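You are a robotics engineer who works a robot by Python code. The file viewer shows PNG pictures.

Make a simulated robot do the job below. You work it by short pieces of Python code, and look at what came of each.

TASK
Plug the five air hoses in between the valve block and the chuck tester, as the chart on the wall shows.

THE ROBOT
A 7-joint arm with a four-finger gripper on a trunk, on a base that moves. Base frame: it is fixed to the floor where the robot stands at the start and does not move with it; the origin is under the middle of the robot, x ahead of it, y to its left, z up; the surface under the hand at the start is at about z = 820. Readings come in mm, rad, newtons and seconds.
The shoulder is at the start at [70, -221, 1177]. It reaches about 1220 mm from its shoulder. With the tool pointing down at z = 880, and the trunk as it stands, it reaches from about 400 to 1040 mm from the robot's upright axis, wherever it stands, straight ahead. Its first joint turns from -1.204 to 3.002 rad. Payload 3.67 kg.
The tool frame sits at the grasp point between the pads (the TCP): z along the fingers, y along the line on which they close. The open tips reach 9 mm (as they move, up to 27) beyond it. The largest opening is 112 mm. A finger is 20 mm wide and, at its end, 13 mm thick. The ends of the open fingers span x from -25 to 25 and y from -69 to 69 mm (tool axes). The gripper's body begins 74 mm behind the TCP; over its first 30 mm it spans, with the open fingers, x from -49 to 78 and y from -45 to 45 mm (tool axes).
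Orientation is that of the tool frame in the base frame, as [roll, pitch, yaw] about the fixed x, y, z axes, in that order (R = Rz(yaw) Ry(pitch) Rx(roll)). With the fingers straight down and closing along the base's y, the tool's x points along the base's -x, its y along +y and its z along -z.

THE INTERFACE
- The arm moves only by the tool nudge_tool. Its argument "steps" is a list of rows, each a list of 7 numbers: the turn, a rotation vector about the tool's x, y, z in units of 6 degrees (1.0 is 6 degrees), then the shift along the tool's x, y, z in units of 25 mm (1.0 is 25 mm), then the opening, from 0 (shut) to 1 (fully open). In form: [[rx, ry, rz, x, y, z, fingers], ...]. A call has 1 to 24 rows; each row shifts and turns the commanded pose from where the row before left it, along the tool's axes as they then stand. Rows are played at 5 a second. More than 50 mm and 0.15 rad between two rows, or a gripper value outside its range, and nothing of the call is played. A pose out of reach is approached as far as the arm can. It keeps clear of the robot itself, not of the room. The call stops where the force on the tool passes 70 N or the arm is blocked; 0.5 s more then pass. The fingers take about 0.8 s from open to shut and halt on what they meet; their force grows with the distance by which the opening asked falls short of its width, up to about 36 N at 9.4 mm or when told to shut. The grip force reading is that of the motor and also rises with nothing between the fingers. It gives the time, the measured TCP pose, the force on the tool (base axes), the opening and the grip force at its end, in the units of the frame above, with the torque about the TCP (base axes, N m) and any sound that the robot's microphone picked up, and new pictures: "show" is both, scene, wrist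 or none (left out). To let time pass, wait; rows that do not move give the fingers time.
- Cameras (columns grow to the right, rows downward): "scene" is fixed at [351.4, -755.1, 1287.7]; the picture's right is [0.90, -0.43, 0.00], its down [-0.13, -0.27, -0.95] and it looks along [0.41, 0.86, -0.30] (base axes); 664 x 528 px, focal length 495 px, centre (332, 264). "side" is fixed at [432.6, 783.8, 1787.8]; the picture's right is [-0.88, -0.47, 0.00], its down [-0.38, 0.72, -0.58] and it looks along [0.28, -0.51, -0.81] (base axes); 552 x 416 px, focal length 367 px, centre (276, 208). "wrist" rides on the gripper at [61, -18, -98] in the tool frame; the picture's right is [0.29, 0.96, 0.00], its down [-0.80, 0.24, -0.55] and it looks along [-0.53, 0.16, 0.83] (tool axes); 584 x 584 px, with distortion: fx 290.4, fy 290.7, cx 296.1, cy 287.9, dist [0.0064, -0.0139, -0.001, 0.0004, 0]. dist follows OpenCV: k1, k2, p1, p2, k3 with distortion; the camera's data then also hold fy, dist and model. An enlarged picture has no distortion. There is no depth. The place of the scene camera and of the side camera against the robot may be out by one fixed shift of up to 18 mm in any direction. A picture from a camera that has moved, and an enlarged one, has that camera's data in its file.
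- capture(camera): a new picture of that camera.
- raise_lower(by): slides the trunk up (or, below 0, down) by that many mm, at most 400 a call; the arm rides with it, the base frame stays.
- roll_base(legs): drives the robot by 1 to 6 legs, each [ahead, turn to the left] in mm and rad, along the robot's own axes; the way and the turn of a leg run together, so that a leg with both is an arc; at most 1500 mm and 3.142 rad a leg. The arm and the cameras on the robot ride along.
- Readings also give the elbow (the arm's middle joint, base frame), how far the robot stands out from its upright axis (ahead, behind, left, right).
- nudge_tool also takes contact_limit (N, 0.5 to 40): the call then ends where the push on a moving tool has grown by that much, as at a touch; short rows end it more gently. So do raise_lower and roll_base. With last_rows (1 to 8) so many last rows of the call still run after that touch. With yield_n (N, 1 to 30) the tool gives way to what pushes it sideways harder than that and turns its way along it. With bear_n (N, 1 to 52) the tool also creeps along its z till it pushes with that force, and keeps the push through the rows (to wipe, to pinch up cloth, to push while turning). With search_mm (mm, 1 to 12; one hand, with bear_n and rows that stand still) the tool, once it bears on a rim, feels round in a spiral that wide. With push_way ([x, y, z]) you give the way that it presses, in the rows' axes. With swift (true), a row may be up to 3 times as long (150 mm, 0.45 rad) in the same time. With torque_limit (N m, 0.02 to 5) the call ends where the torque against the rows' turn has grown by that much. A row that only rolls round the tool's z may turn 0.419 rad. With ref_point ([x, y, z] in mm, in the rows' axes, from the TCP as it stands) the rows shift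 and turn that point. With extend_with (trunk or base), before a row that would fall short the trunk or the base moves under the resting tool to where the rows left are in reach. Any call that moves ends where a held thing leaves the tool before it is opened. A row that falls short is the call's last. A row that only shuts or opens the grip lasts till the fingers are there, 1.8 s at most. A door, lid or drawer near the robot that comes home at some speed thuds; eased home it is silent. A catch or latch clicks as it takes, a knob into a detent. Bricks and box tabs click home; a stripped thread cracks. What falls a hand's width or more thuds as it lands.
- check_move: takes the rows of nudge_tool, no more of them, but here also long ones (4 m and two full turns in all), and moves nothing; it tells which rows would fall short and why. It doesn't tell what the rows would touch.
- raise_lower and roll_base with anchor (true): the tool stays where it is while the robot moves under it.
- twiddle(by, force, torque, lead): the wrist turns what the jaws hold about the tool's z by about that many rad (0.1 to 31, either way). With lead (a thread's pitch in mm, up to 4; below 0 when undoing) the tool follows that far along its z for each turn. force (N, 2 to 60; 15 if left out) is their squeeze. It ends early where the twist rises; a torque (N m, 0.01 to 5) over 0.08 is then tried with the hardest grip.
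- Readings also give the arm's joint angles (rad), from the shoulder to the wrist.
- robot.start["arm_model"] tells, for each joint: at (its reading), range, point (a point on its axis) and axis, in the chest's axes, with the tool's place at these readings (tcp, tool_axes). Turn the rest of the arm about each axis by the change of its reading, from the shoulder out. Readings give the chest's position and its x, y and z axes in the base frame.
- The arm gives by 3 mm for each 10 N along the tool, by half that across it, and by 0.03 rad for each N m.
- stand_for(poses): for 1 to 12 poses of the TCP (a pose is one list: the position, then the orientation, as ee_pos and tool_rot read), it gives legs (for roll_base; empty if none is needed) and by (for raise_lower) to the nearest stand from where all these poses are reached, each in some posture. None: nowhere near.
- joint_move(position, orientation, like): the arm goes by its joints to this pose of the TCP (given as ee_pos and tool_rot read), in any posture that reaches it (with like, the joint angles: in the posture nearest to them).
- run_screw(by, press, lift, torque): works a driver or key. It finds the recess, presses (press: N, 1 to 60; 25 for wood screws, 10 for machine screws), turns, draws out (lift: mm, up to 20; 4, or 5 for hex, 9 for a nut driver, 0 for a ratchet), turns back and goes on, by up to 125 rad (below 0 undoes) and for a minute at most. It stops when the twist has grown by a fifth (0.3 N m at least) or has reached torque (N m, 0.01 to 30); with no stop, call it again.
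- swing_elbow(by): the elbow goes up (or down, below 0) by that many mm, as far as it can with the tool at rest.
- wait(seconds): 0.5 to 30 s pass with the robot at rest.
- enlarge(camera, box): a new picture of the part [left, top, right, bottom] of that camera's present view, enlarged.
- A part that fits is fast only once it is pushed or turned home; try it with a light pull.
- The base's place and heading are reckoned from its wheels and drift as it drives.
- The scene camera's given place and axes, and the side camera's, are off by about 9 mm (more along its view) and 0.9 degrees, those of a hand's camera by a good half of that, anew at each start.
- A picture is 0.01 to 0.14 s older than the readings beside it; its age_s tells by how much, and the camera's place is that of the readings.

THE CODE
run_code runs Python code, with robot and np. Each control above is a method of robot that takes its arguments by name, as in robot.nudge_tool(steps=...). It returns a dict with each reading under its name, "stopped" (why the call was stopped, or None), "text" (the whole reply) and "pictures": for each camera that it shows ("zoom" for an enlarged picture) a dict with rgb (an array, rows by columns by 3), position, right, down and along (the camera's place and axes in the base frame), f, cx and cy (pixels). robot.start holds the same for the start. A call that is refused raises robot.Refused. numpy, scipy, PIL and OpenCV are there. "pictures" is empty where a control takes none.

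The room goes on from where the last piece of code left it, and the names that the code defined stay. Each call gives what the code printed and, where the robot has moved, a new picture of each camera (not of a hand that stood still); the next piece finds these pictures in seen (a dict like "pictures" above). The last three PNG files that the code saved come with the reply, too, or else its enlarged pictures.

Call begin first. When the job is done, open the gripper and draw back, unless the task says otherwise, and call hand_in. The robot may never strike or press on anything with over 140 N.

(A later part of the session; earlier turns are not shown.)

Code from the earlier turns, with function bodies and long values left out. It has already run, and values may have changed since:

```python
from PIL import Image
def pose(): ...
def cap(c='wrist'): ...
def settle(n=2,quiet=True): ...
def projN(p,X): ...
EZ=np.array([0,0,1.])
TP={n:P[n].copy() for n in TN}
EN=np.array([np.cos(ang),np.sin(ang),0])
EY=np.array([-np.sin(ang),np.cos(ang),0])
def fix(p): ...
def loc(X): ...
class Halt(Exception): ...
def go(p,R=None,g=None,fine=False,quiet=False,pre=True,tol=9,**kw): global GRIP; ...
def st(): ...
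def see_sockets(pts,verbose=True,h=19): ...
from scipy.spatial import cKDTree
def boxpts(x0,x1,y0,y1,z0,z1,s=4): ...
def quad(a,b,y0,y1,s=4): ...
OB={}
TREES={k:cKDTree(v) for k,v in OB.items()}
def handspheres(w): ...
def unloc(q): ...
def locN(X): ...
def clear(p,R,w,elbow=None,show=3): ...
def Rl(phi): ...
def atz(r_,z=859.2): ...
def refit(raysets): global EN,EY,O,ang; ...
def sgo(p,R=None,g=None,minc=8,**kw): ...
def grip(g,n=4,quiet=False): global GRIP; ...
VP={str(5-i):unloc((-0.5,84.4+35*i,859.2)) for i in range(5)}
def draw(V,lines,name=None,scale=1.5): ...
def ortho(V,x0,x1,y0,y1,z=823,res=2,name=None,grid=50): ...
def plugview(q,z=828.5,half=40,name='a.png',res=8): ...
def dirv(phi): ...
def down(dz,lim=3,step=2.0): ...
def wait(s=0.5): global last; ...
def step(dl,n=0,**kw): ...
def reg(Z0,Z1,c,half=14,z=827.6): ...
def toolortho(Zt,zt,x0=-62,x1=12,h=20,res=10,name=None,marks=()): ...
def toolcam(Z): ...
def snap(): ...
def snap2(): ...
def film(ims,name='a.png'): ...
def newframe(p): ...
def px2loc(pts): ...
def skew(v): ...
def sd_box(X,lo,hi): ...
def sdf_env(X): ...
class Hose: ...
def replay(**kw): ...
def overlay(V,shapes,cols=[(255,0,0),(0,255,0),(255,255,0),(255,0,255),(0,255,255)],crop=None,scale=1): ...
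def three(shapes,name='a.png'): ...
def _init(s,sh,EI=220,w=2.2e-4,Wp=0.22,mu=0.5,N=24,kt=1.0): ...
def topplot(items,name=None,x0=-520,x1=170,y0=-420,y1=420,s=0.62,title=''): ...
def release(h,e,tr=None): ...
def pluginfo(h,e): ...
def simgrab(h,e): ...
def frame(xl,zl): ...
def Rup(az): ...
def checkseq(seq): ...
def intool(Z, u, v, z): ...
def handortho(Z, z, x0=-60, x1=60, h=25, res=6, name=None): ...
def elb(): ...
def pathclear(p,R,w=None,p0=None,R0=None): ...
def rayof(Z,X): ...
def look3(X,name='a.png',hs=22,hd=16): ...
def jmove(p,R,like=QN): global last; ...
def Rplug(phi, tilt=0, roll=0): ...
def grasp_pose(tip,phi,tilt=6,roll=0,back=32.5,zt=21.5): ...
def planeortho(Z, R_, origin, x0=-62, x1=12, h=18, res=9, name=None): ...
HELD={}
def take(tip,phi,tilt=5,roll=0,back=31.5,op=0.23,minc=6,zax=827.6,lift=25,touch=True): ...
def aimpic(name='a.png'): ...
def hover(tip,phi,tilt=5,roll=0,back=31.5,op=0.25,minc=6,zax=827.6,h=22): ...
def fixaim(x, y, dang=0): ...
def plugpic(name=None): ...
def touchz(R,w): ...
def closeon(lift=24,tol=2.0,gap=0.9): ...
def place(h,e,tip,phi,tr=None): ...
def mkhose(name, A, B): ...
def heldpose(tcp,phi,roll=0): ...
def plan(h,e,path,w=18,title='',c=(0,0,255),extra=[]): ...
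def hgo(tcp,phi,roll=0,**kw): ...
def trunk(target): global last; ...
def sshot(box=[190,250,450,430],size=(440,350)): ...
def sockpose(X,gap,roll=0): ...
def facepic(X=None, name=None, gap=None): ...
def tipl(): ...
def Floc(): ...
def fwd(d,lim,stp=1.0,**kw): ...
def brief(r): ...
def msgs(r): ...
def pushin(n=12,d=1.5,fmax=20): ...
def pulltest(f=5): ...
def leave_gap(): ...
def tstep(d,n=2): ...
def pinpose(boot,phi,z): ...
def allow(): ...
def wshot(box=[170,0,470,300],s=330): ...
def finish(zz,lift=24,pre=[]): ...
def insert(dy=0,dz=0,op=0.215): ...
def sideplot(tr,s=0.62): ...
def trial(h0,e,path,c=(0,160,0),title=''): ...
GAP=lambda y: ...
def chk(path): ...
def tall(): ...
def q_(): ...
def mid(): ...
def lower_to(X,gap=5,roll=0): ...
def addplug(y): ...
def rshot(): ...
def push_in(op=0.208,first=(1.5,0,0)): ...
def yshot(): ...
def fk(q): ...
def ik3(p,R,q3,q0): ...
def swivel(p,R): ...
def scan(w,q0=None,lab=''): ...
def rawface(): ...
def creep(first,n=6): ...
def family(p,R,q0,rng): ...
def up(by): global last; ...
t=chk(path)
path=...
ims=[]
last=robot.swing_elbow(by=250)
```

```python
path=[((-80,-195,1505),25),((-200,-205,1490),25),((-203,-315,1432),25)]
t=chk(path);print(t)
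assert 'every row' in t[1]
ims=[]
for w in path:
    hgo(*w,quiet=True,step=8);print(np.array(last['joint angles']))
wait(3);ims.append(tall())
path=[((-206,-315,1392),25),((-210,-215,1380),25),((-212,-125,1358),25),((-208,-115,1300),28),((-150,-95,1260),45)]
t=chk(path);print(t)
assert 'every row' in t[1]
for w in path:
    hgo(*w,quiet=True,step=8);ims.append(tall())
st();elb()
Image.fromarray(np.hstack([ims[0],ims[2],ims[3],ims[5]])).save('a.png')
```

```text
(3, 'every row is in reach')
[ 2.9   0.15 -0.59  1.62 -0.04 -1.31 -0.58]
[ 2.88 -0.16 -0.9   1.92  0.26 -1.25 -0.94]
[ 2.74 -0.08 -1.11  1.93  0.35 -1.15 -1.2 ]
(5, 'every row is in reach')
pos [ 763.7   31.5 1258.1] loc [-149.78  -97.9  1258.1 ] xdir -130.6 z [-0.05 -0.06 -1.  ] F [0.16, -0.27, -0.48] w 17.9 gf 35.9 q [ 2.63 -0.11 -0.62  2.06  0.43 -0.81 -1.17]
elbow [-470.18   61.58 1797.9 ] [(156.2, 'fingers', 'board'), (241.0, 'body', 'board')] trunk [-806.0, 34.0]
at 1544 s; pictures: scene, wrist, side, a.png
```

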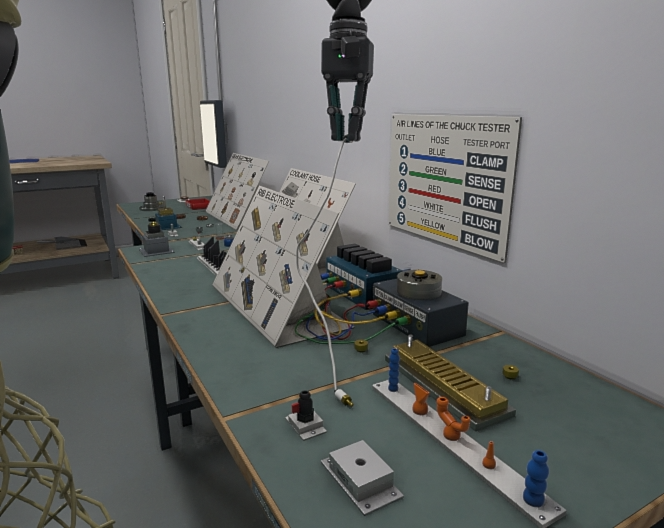

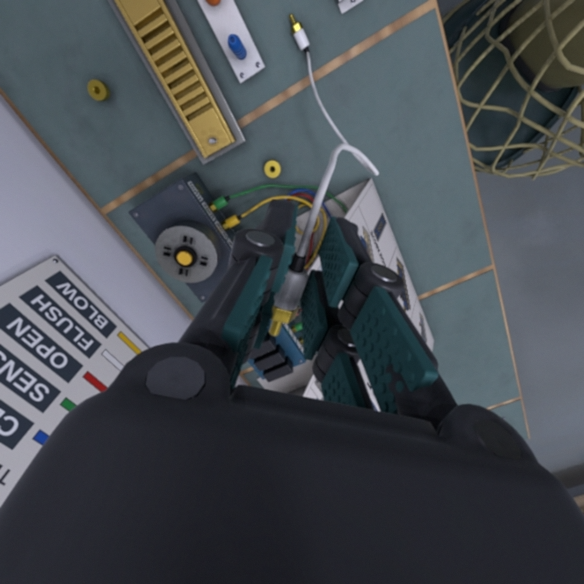

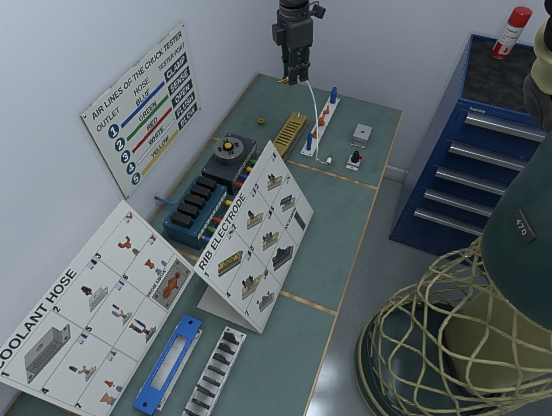

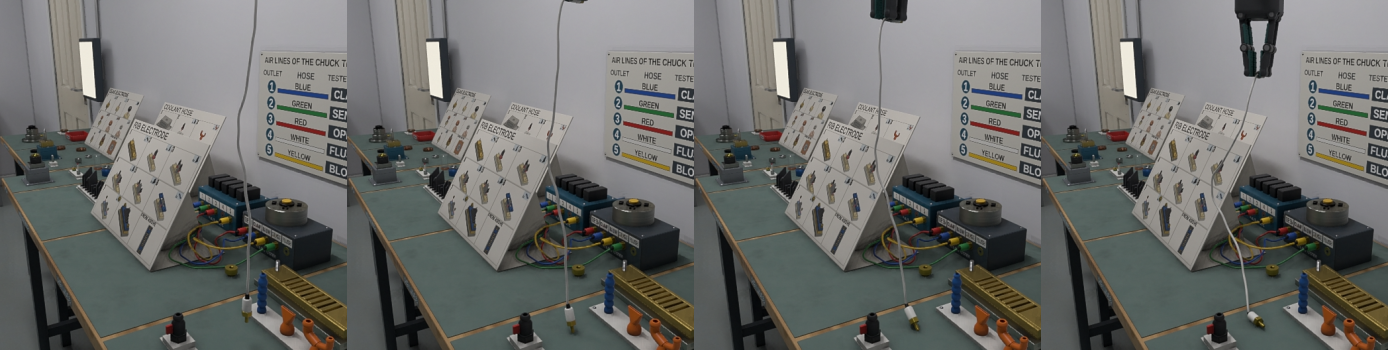

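```python
p4,R4=sockpose(VP['4']+EY*(-0.3),7,-3);l4=loc(p4);print(l4)
path=[((-62,-30,1190),70,0),((-48,50,1110),75,0),((-48,115,1020),75,0),((-50,145,965),70,0),((-54,148,925),40,0),((l4[0],l4[1],l4[2]+26),0,-3)]
t=chk(path);print(t)
p0,R0=pose()
for w in path:
    p,R=heldpose(*w);print(w,pathclear(p,R,17.9,p0,R0));p0,R0=p,R
assert 'every row' in t[1]
ims=[]
for w in path[:5]:
    hgo(*w,quiet=True,step=10);ims.append(tall())
st();elb()
Image.fromarray(np.hstack(ims[1:])).save('a.png')
```

```text
[-51.57 118.97 881.46]
(8, 'every row is in reach')
((-62, -30, 1190), 70, 0) (89.0, 'fingers', 'board', 1.0)
((-48, 50, 1110), 75, 0) (41.8, 'fingers', 'board', 1.0)
((-48, 115, 1020), 75, 0) (22.8, 'body', 'board', 1.0)
((-50, 145, 965), 70, 0) (19.4, 'body', 'board', 0.67)
((-54, 148, 925), 40, 0) (19.3, 'body', 'board', 0.17)
((np.float64(-51.57120185377905), np.float64(118.96575367044017), np.float64(907.4627747827587)), 0, -3) (13.5, 'fingers', 'plugs', 0.88)
pos [840.5 283.7 923.4] loc [-53.84 147.65 923.4 ] xdir -135.4 z [-0.06 -0.06 -1.  ] F [-0.11, 0.15, 0.28] w 17.9 gf 35.5 q [ 2.   -0.19 -0.34  1.62  0.68 -0.61 -0.83]
elbow [-311.62  195.59 1541.  ] [(24.1, 'fingers', 'valve'), (26.5, 'fingers', 'plugs')] trunk [-806.0, 34.0]
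at 1559 s; pictures: scene, wrist, side, a.png
```

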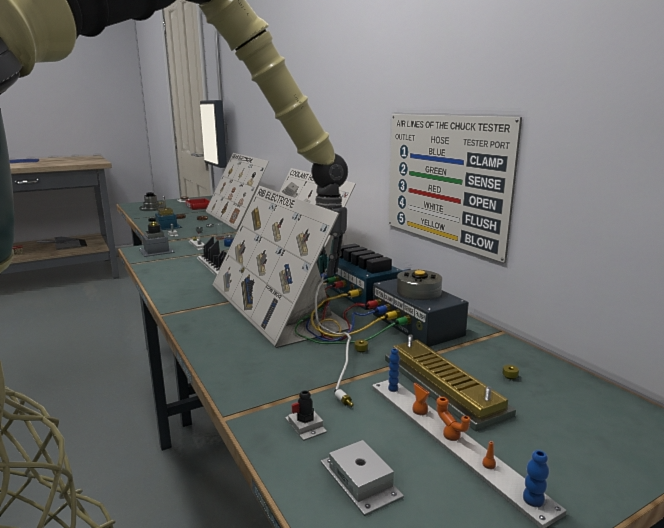

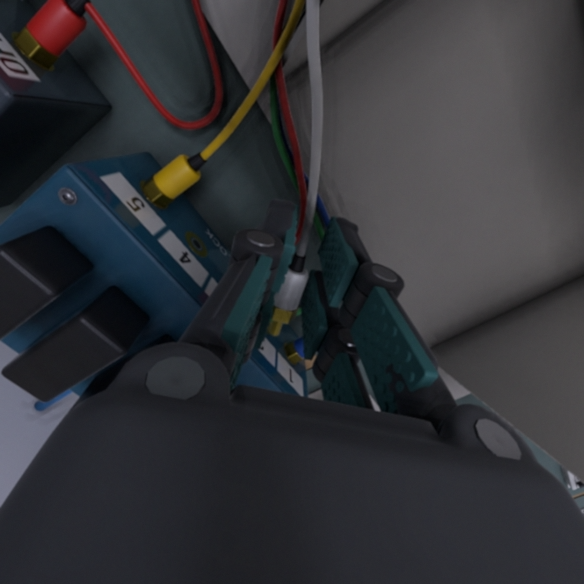

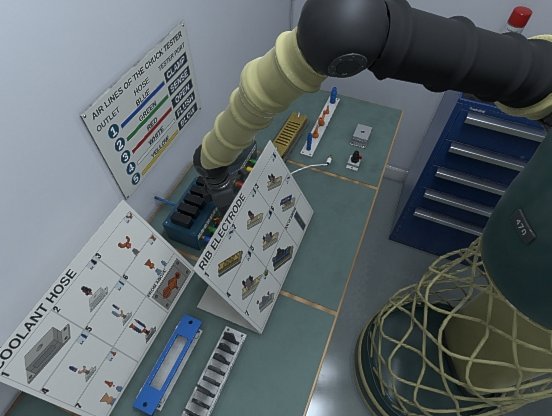

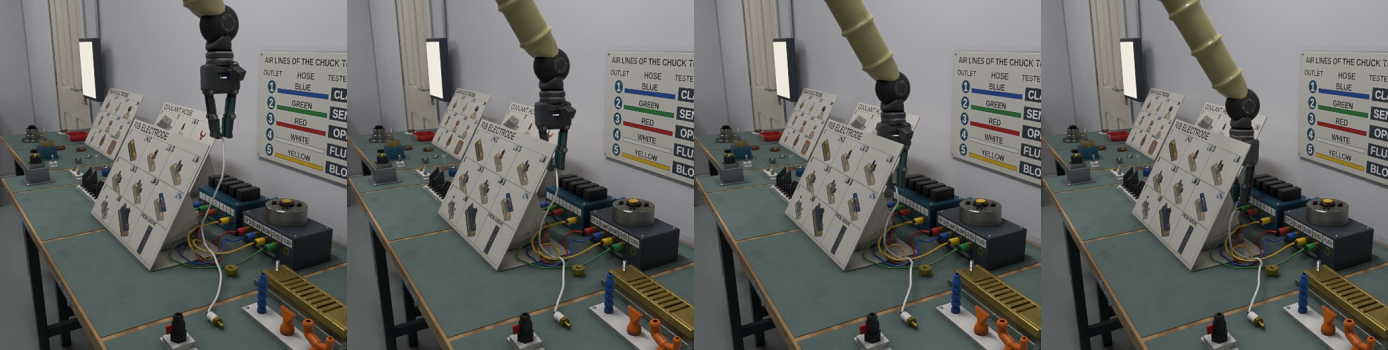

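```python
hgo(*path[5],step=8);print(tipl());i0=wshot([170,100,470,400],393)
for dz in(-9,-8,-8):
    step((0,0,dz),2);F=Floc();print(tipl(),F)
    if abs(F[2])>3: break
Image.fromarray(np.hstack([i0,facepic()])).save('a.png')
```

```text
pos [844.2 254.7 910.1] loc [-52.38 118.45 910.1 ] xdir -175.8 z [-0.08 -0.06 -1.  ] F [0.54, 0.06, -0.28] w 17.9 gf 35.6 q [ 1.95 -0.22 -0.43  1.62  0.83 -0.66 -0.27]
    path clearance (13.3, 'fingers', 'plugs', 0.88) now [(12.7, 'cam', 'board')]
[ -8.26 118.64 887.93]
[ -7.39 118.17 877.53] [-0.15  0.19  0.13]
[ -6.71 119.22 869.53] [-0.34  0.01 -0.3 ]
[ -7.4  119.37 861.63] [ 0.41 -0.06 -0.31]
at 1565 s; pictures: scene, wrist, side, a.png
```

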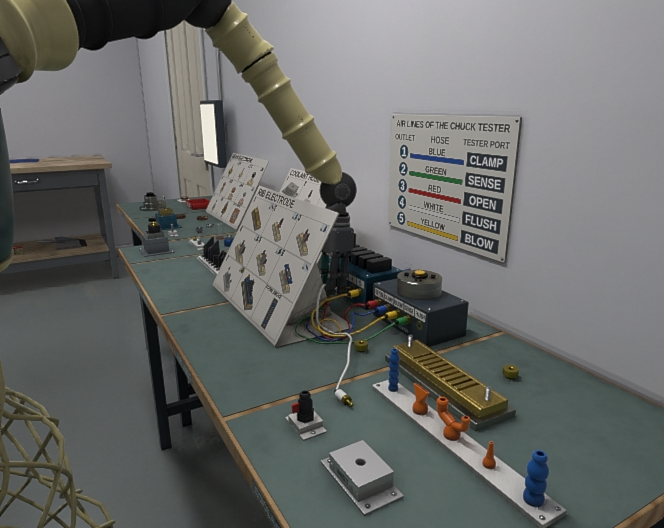

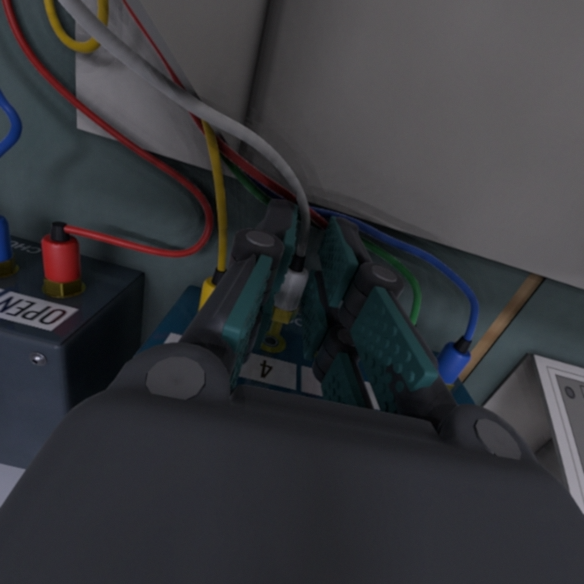

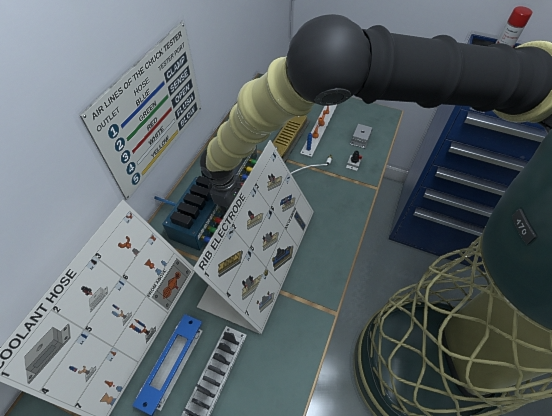

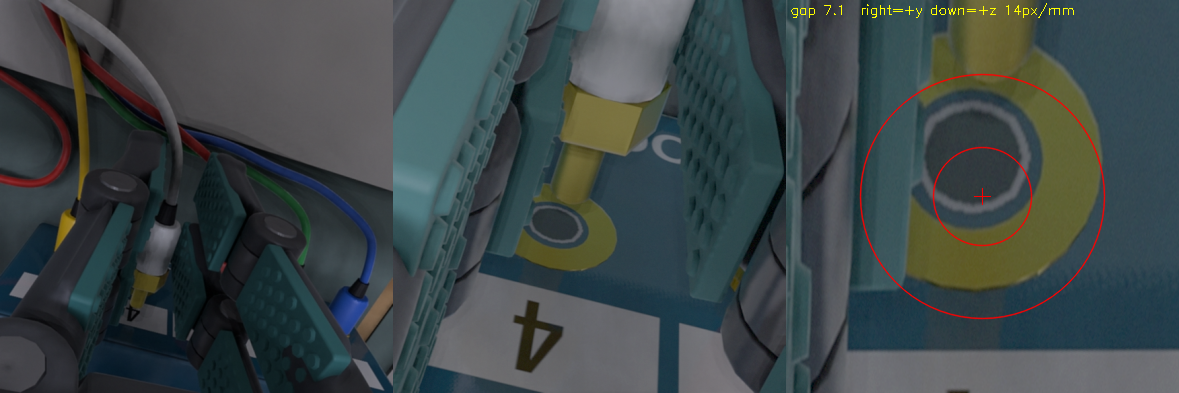

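```python
creep((3.5,-0.5,-1.9),n=5)
```

```text
0 [ -4.64 117.46 860.23] [-0.56  0.13  0.29]
1 [ -3.85 118.6  859.23] [-0.06  0.19  0.14]
2 [ -2.94 117.32 858.33] [0.35 0.21 0.1 ]
3 [ -1.8  119.14 858.33] [ 0.07 -0.26 -0.14]
4 [ -0.51 118.24 858.94] [-3.44 -0.4   0.63]
at 1570 s; pictures: scene, wrist, side, b.png, a.png
```

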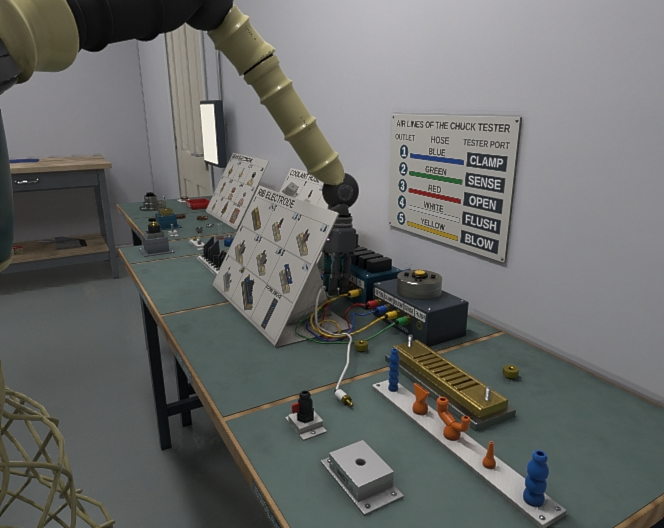

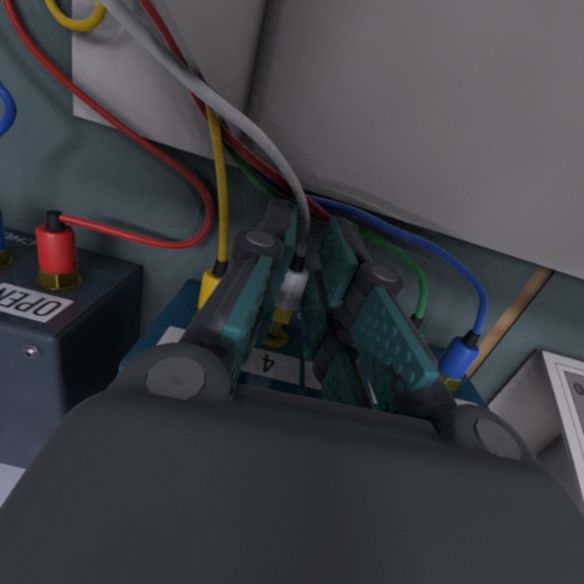

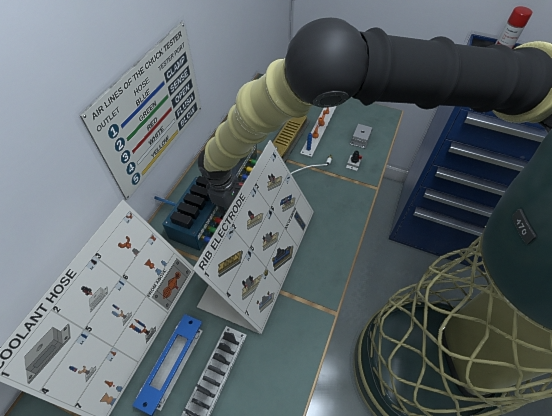

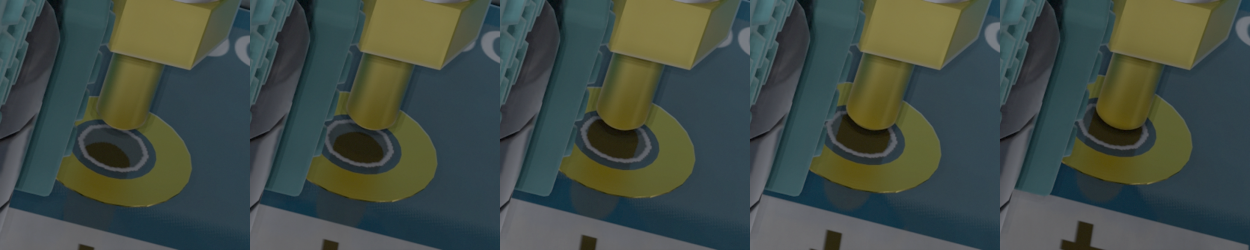

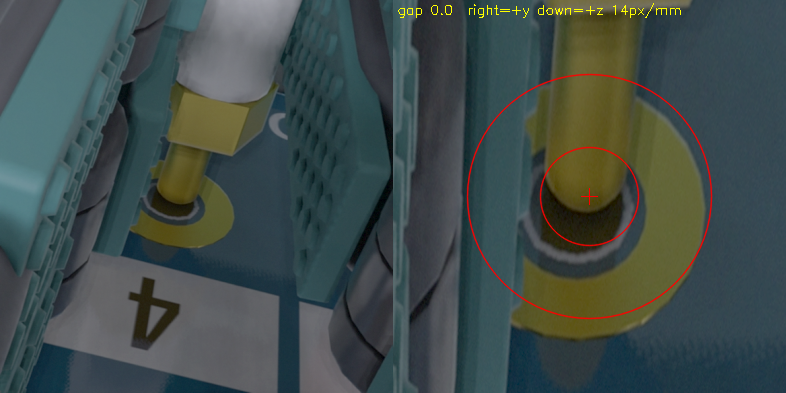

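```python
step((-1.5,0,0),2);step((0,-0.5,1.8),3);print(tipl(),Floc())
creep((0.8,0,0),n=1)
```

```text
[ -1.33 117.5  861.63] [-0.04  0.27 -0.13]
0 [ -0.83 117.46 861.93] [ 0.13  0.04 -0.22]
at 1572 s; pictures: scene, wrist, side, b.png, a.png
```

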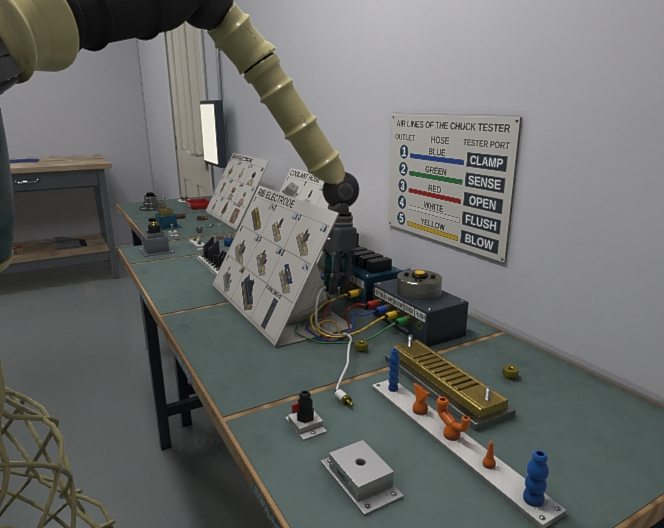

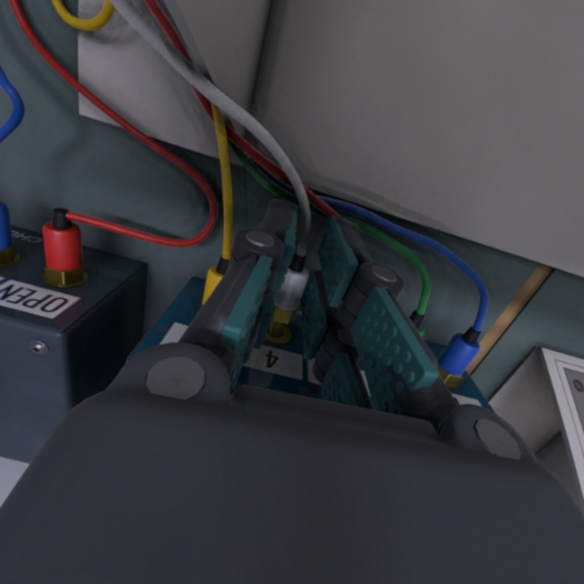

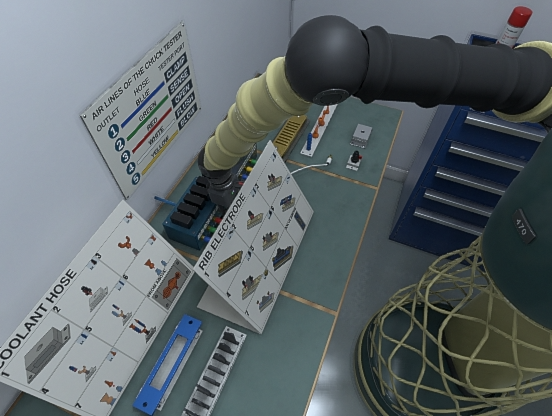

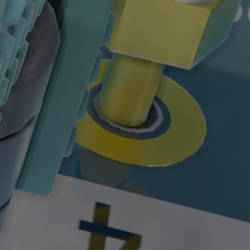

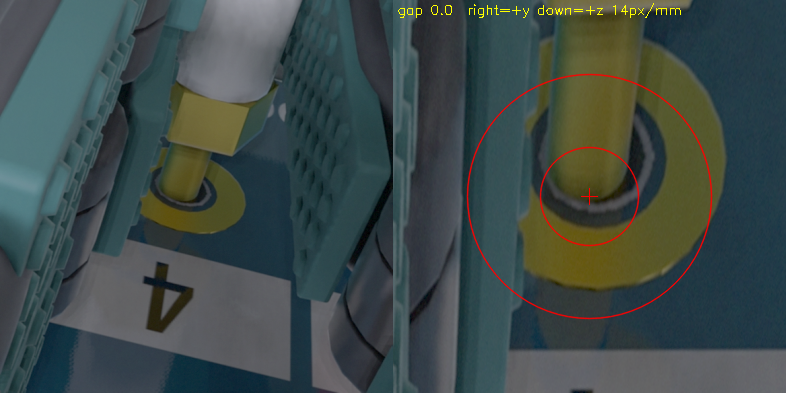

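```python
push_in(op=0.205,first=(1.2,0.4,-0.9))
```

```text
0 [  2.04 118.84 862.24] [ 0.28  0.27 -0.6 ] []
1 [  1.45 118.79 861.81] [-1.61  1.64 -1.51] []
2 [  2.01 117.62 861.06] [-3.25  1.11 -1.31] []
3 [  3.97 119.06 860.47] [-5.41  1.51 -1.06] []
10 [ 12.19 118.51 861.44] [-9.91  1.08  0.27] ['heard: snap']
home [ 12.05 117.78 861.26] [-17.96  -0.45   0.22] snap True
pull [ 11.99 117.78 861.22] [ 5.8  -1.14 -1.64] []
relaxed [ 12.09 117.87 861.32] [-0.35 -0.1   1.44]
23.1 [-0.39  0.08  0.27]
at 1596 s; pictures: scene, wrist, side, a.png
```

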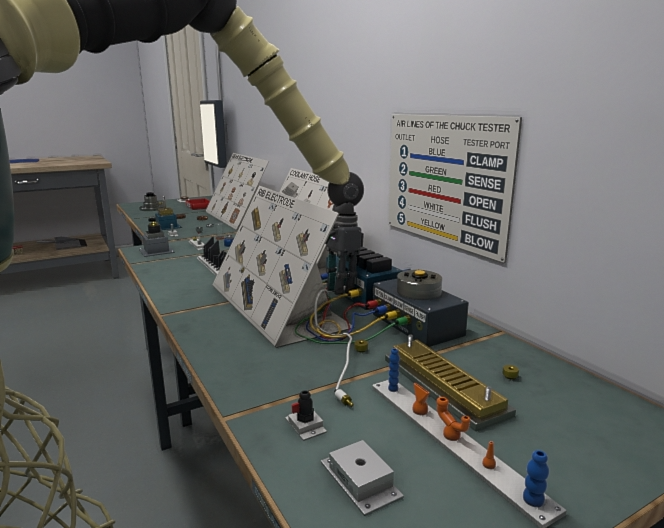

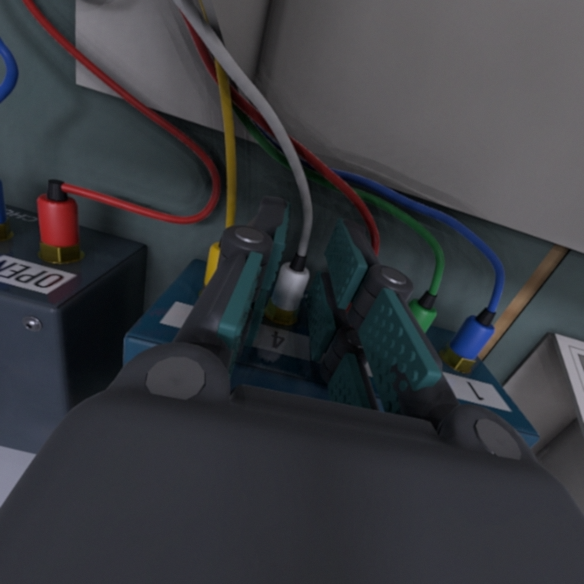

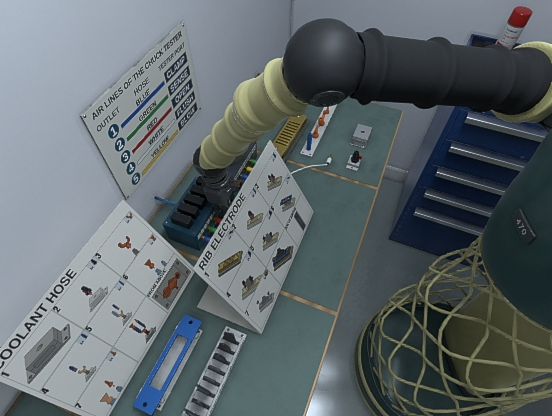

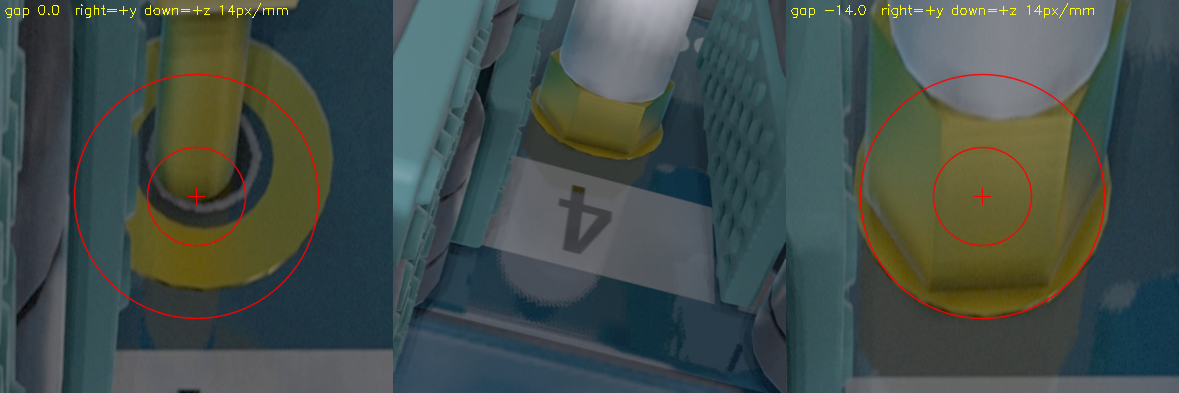

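```python
step((-2,0,12),0);step((-4,0,10),0);step((-6,0,8),1)
sgo(unloc((-52,148,927)),Rplug(40,5),step=15,quiet=True)
sgo(unloc((-49,145,970)),Rplug(72,5),step=20,quiet=True)
sgo(unloc((-48,-20,985)),Rplug(75,5),step=25,quiet=True)
sgo(unloc((-65,-110,995)),Rplug(70,3),step=25,quiet=True)
addplug(119.4)
grip(0.5,4,quiet=True)
sgo(unloc((-200,-180,1000)),Rplug(10,0),step=25,quiet=True)
trunk(150)
sgo(unloc((-228,-235,975)),Rplug(-55,0),step=25);elb()
V=fix(cap());ortho(V,-350,20,-340,80,z=825,res=2,name='b.png')
Z=plugview((-245,-255),z=827,half=65,res=5,name='a.png')
```

```text
pos [ 694.5 -109.7  974.2] loc [-229.63 -233.37  974.2 ] xdir 129.3 z [-0.  0. -1.] F [-0.08, 0.36, -0.47] w 55.9 gf 0.1 q [ 2.4   0.1  -0.8   2.26  1.07 -0.52 -0.29]
    path clearance (68.3, 'fingers', 'rack', 1.0) now [(68.8, 'fingers', 'rack')]
elbow [-340.33   -6.5  1606.9 ] [(68.8, 'fingers', 'rack'), (146.1, 'fingers', 'elec')] trunk [-690.0, 150.0]
at 1617 s; pictures: scene, wrist, side, b.png, a.png
```

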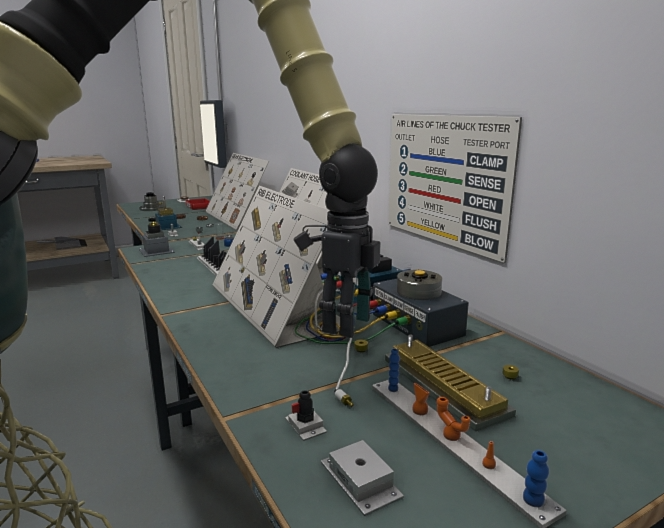

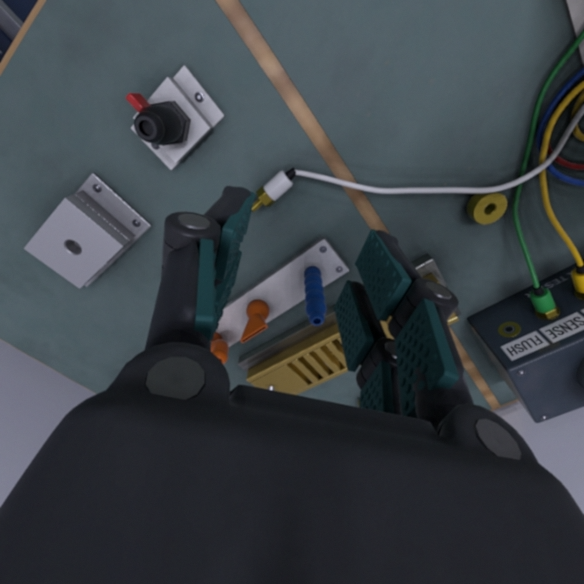

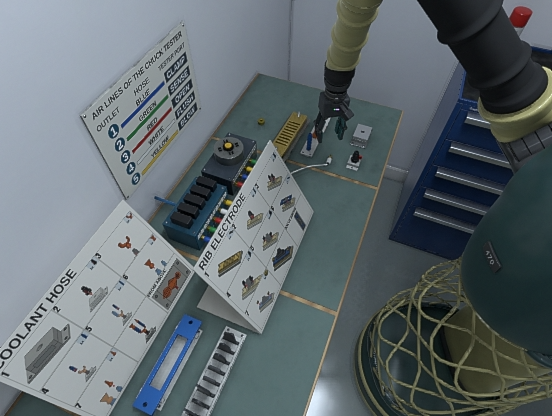

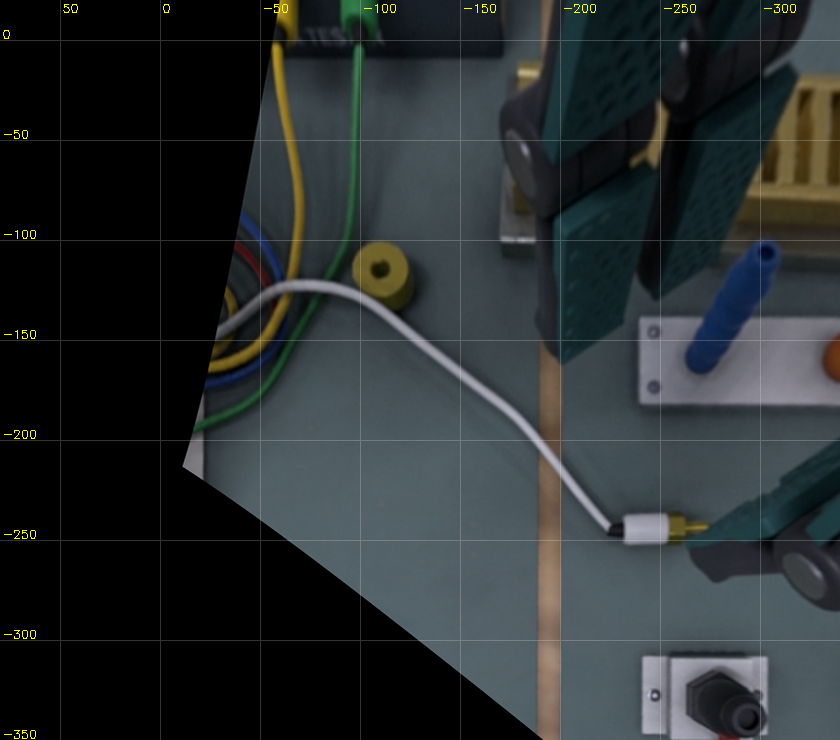

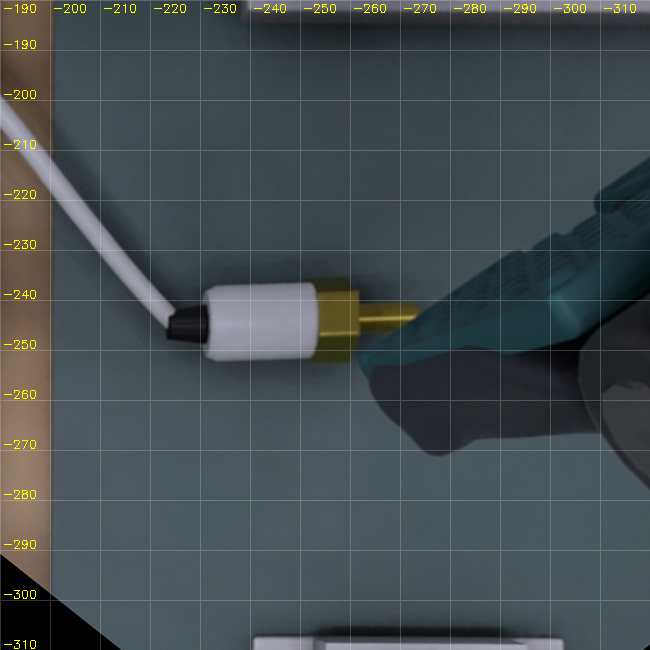

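```python
OB['bvalve']=boxpts(-350,-305,-302,-238,820,885);TREES['bvalve']=cKDTree(OB['bvalve'])
trunk(175)
hover((-243.3,-274),-88,tilt=5,h=24);elb()
```

```text
pos [ 677.8 -106.9  875.7] loc [-246.06 -229.3   875.7 ] xdir 96.1 z [-0.01  0.09 -1.  ] F [-0.32, 0.1, 0.13] w 27.7 gf 0.1 q [ 2.29  0.22 -0.75  2.25  1.35 -0.52  0.  ]
    path clearance (27.3, 'fingers', 'bvalve', 1.0) now [(26.6, 'fingers', 'bvalve')]
at grasp (25.3, 'fingers', 'bvalve', 1.0)
elbow [-286.03  -41.17 1527.1 ] [(26.6, 'fingers', 'bvalve'), (30.5, 'fingers', 'rack')] trunk [-665.0, 175.0]
at 1622 s; pictures: scene, wrist, side, a.png
```

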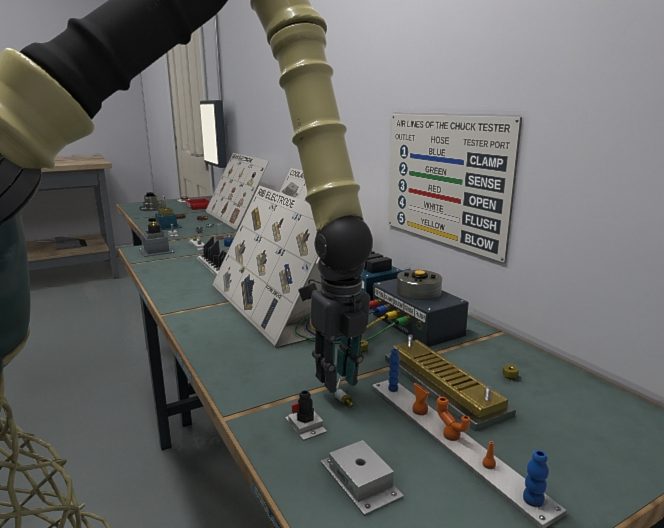

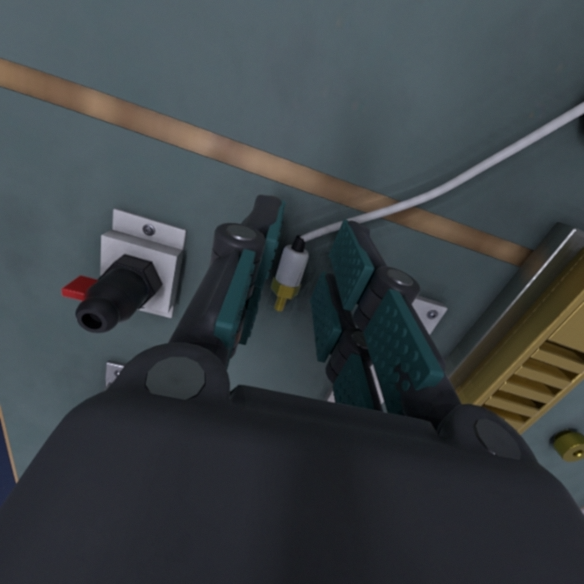

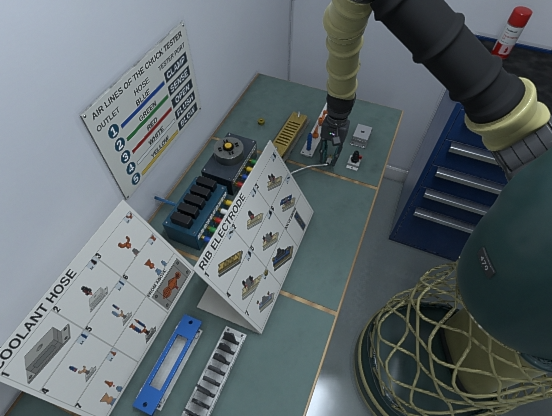

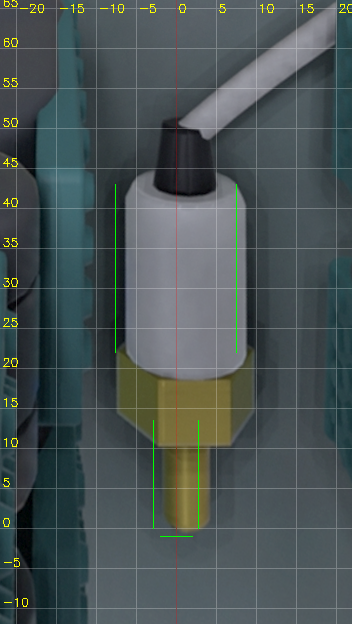

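```python
fixaim(0.7,1.2,0)
closeon(lift=16)
```

```text
t 1627.0 F [-1.0, 0.9, 1.7] ['stopped in row 15: the force on the tool changed by as much as was asked; the commanded pose now lies on the r']
touch z 850.5 planned 849.8 [-1.0, 0.9, 1.7]
pos [ 682.  -106.6  849.8] loc [-241.85 -229.32  849.8 ] xdir 96.1 z [-0.01  0.09 -1.  ] F [-0.21, -0.06, 0.29] w 17.5 gf 35.2 q [ 2.27  0.26 -0.71  2.23  1.4  -0.47 -0.04]
pos [ 681.2 -105.9  866.4] loc [-242.59 -228.56  866.4 ] xdir 96.1 z [-0.01  0.09 -1.  ] F [-0.08, 0.06, -0.23] w 17.5 gf 35.4 q [ 2.29  0.24 -0.73  2.24  1.36 -0.5  -0.01]
tip in tool [-46.42   1.3   19.24]
at 1631 s; pictures: scene, wrist, side, a.png
```

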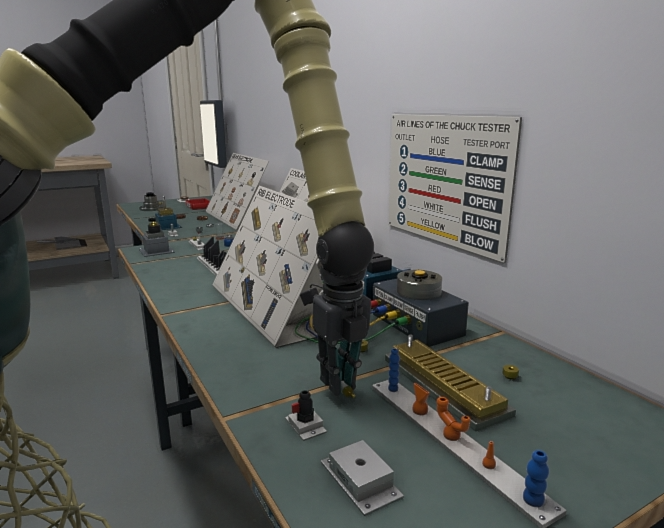

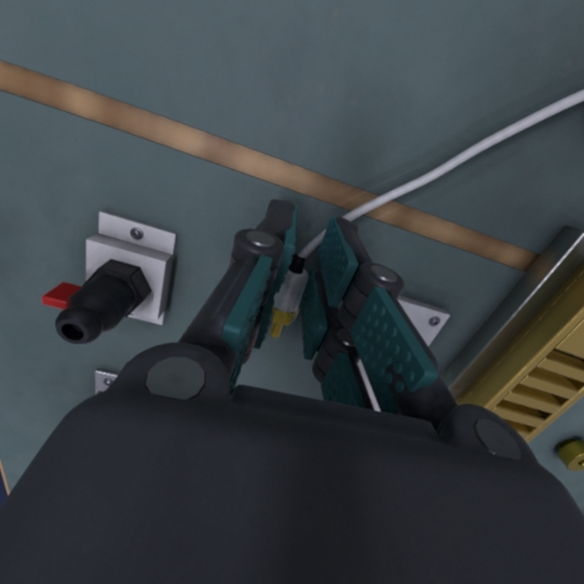

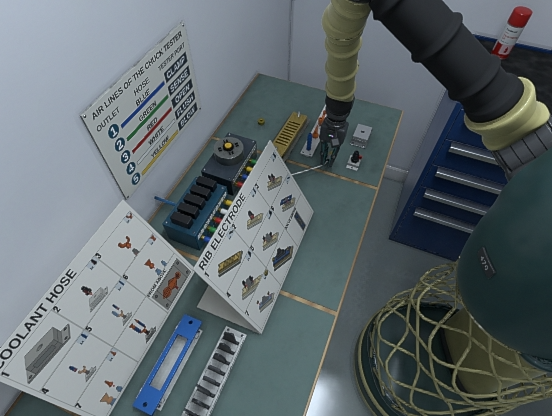

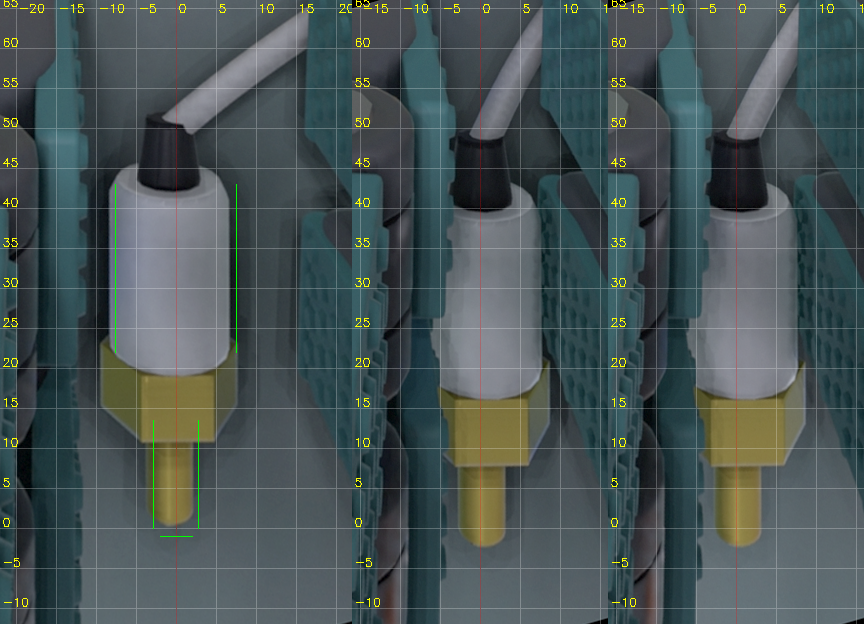

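```python
HELD['o']=HELD['o']-1.2*HELD['B'][:,0]
pF,RF=sockpose(TP['FLUSH'],7);print(loc(pF),clear(pF,RF,17.5),clear(pF+EN*21,RF,23))
path=[((-255,-195,888),-75),((-240,-172,898),-50),((-190,-160,908),-28),((-130,-148,915),-10)]
t=chk(path);print(t);assert 'every row' in t[1]
ims=[]
for w in path:
    hgo(*w,quiet=True);ims.append(sshot([230,250,450,400],(440,300)))
st();elb()
Image.fromarray(np.vstack([np.hstack(ims[:2]),np.hstack(ims[2:])])).save('a.png')
```

```text
[ -52.77 -141.3   882.41] [(5.8, 'fingers', 'plugs'), (10.0, 'fingers', 'elec'), (25.8, 'fingers', 'tester')] [(3.2, 'fingers', 'plugs'), (4.8, 'fingers', 'tester'), (9.1, 'fingers', 'elec')]
(4, 'every row is in reach')
pos [788.  -16.7 915.4] loc [-129.26 -147.83  915.4 ] xdir 174.6 z [-0.08  0.01 -1.  ] F [0.04, 0.0, -0.29] w 17.5 gf 35.5 q [ 2.29  0.07 -0.63  2.01  0.81 -0.61 -0.6 ]
elbow [-311.2    31.78 1536.5 ] [(48.1, 'fingers', 'elec'), (53.5, 'fingers', 'nut')] trunk [-665.0, 175.0]
at 1640 s; pictures: scene, wrist, side, a.png
```

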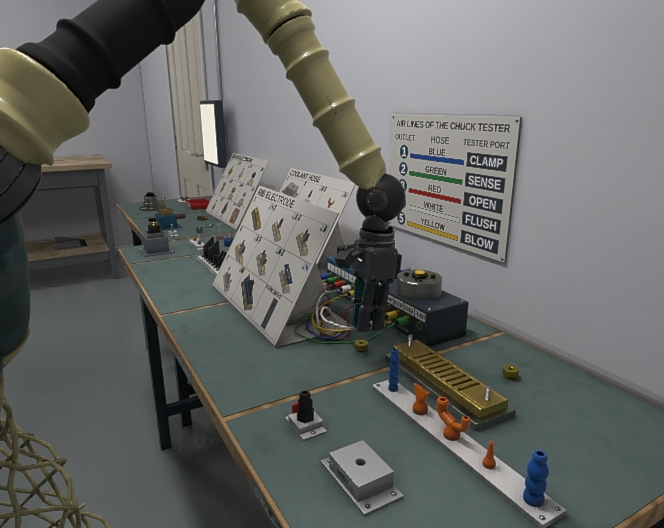

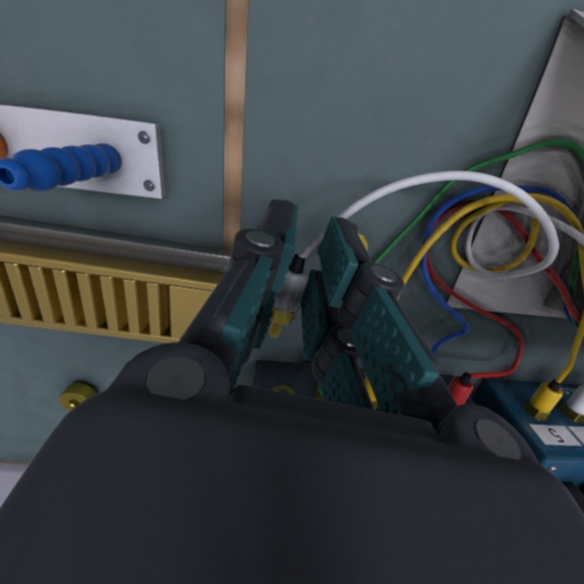

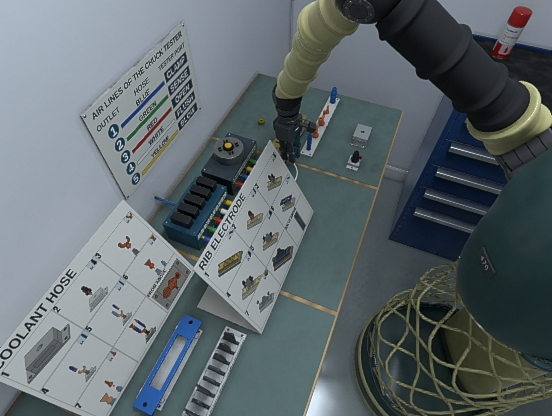

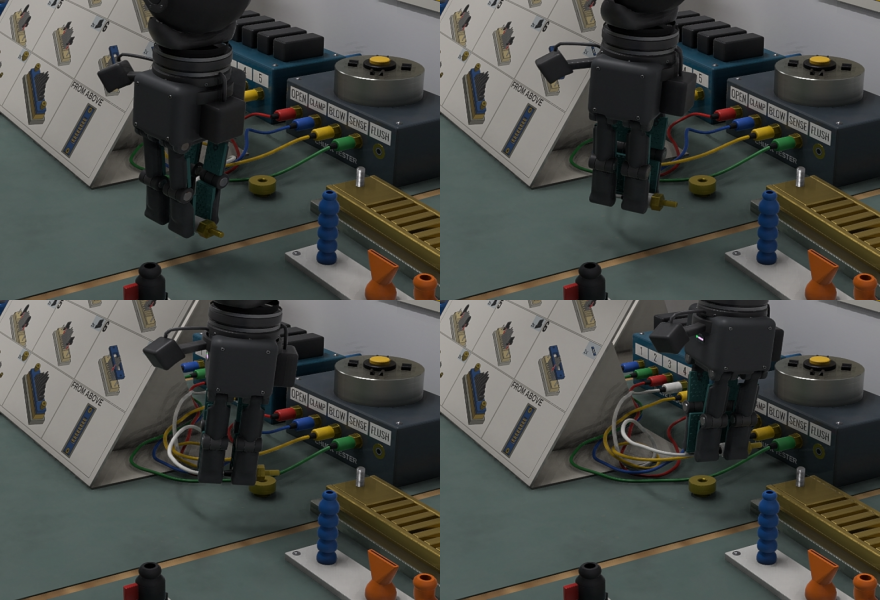

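```python
hgo((-80,-141,912),0)
sgo(pF+EZ*24,RF,step=10,minc=5);print(tipl());i0=wshot([170,100,470,400],393)
for dz in(-8,-8,-7):
    step((0,0,dz),2);F=Floc();print(tipl(),F)
    if abs(F[2])>3: break
Image.fromarray(np.hstack([i0,facepic()])).save('a.png')
```

```text
pos [835.2  -4.9 911.2] loc [ -81.29 -139.69  911.2 ] xdir -175.5 z [-0.09 -0.01 -1.  ] F [-0.18, -0.19, -0.14] w 17.5 gf 35.4 q [ 2.24  0.08 -0.62  1.89  0.72 -0.67 -0.66]
    path clearance (26.1, 'fingers', 'elec', 1.0) now [(27.0, 'fingers', 'elec')]
pos [865.8  -6.3 905.5] loc [ -50.89 -143.43  905.5 ] xdir -175.5 z [-0.08 -0.01 -1.  ] F [0.39, -0.14, 0.21] w 17.5 gf 35.5 q [ 2.21  0.1  -0.62  1.81  0.71 -0.69 -0.64]
    path clearance (13.8, 'fingers', 'plugs', 1.0) now [(14.5, 'fingers', 'plugs')]
[  -5.   -142.07  882.53]
[  -6.96 -140.11  874.53] [ 0.19  0.14 -0.57]
[  -7.39 -141.78  868.63] [-0.02 -0.26 -0.26]
[  -7.28 -141.69  861.63] [ 0.18 -0.2  -0.28]
at 1646 s; pictures: scene, wrist, side, a.png
```

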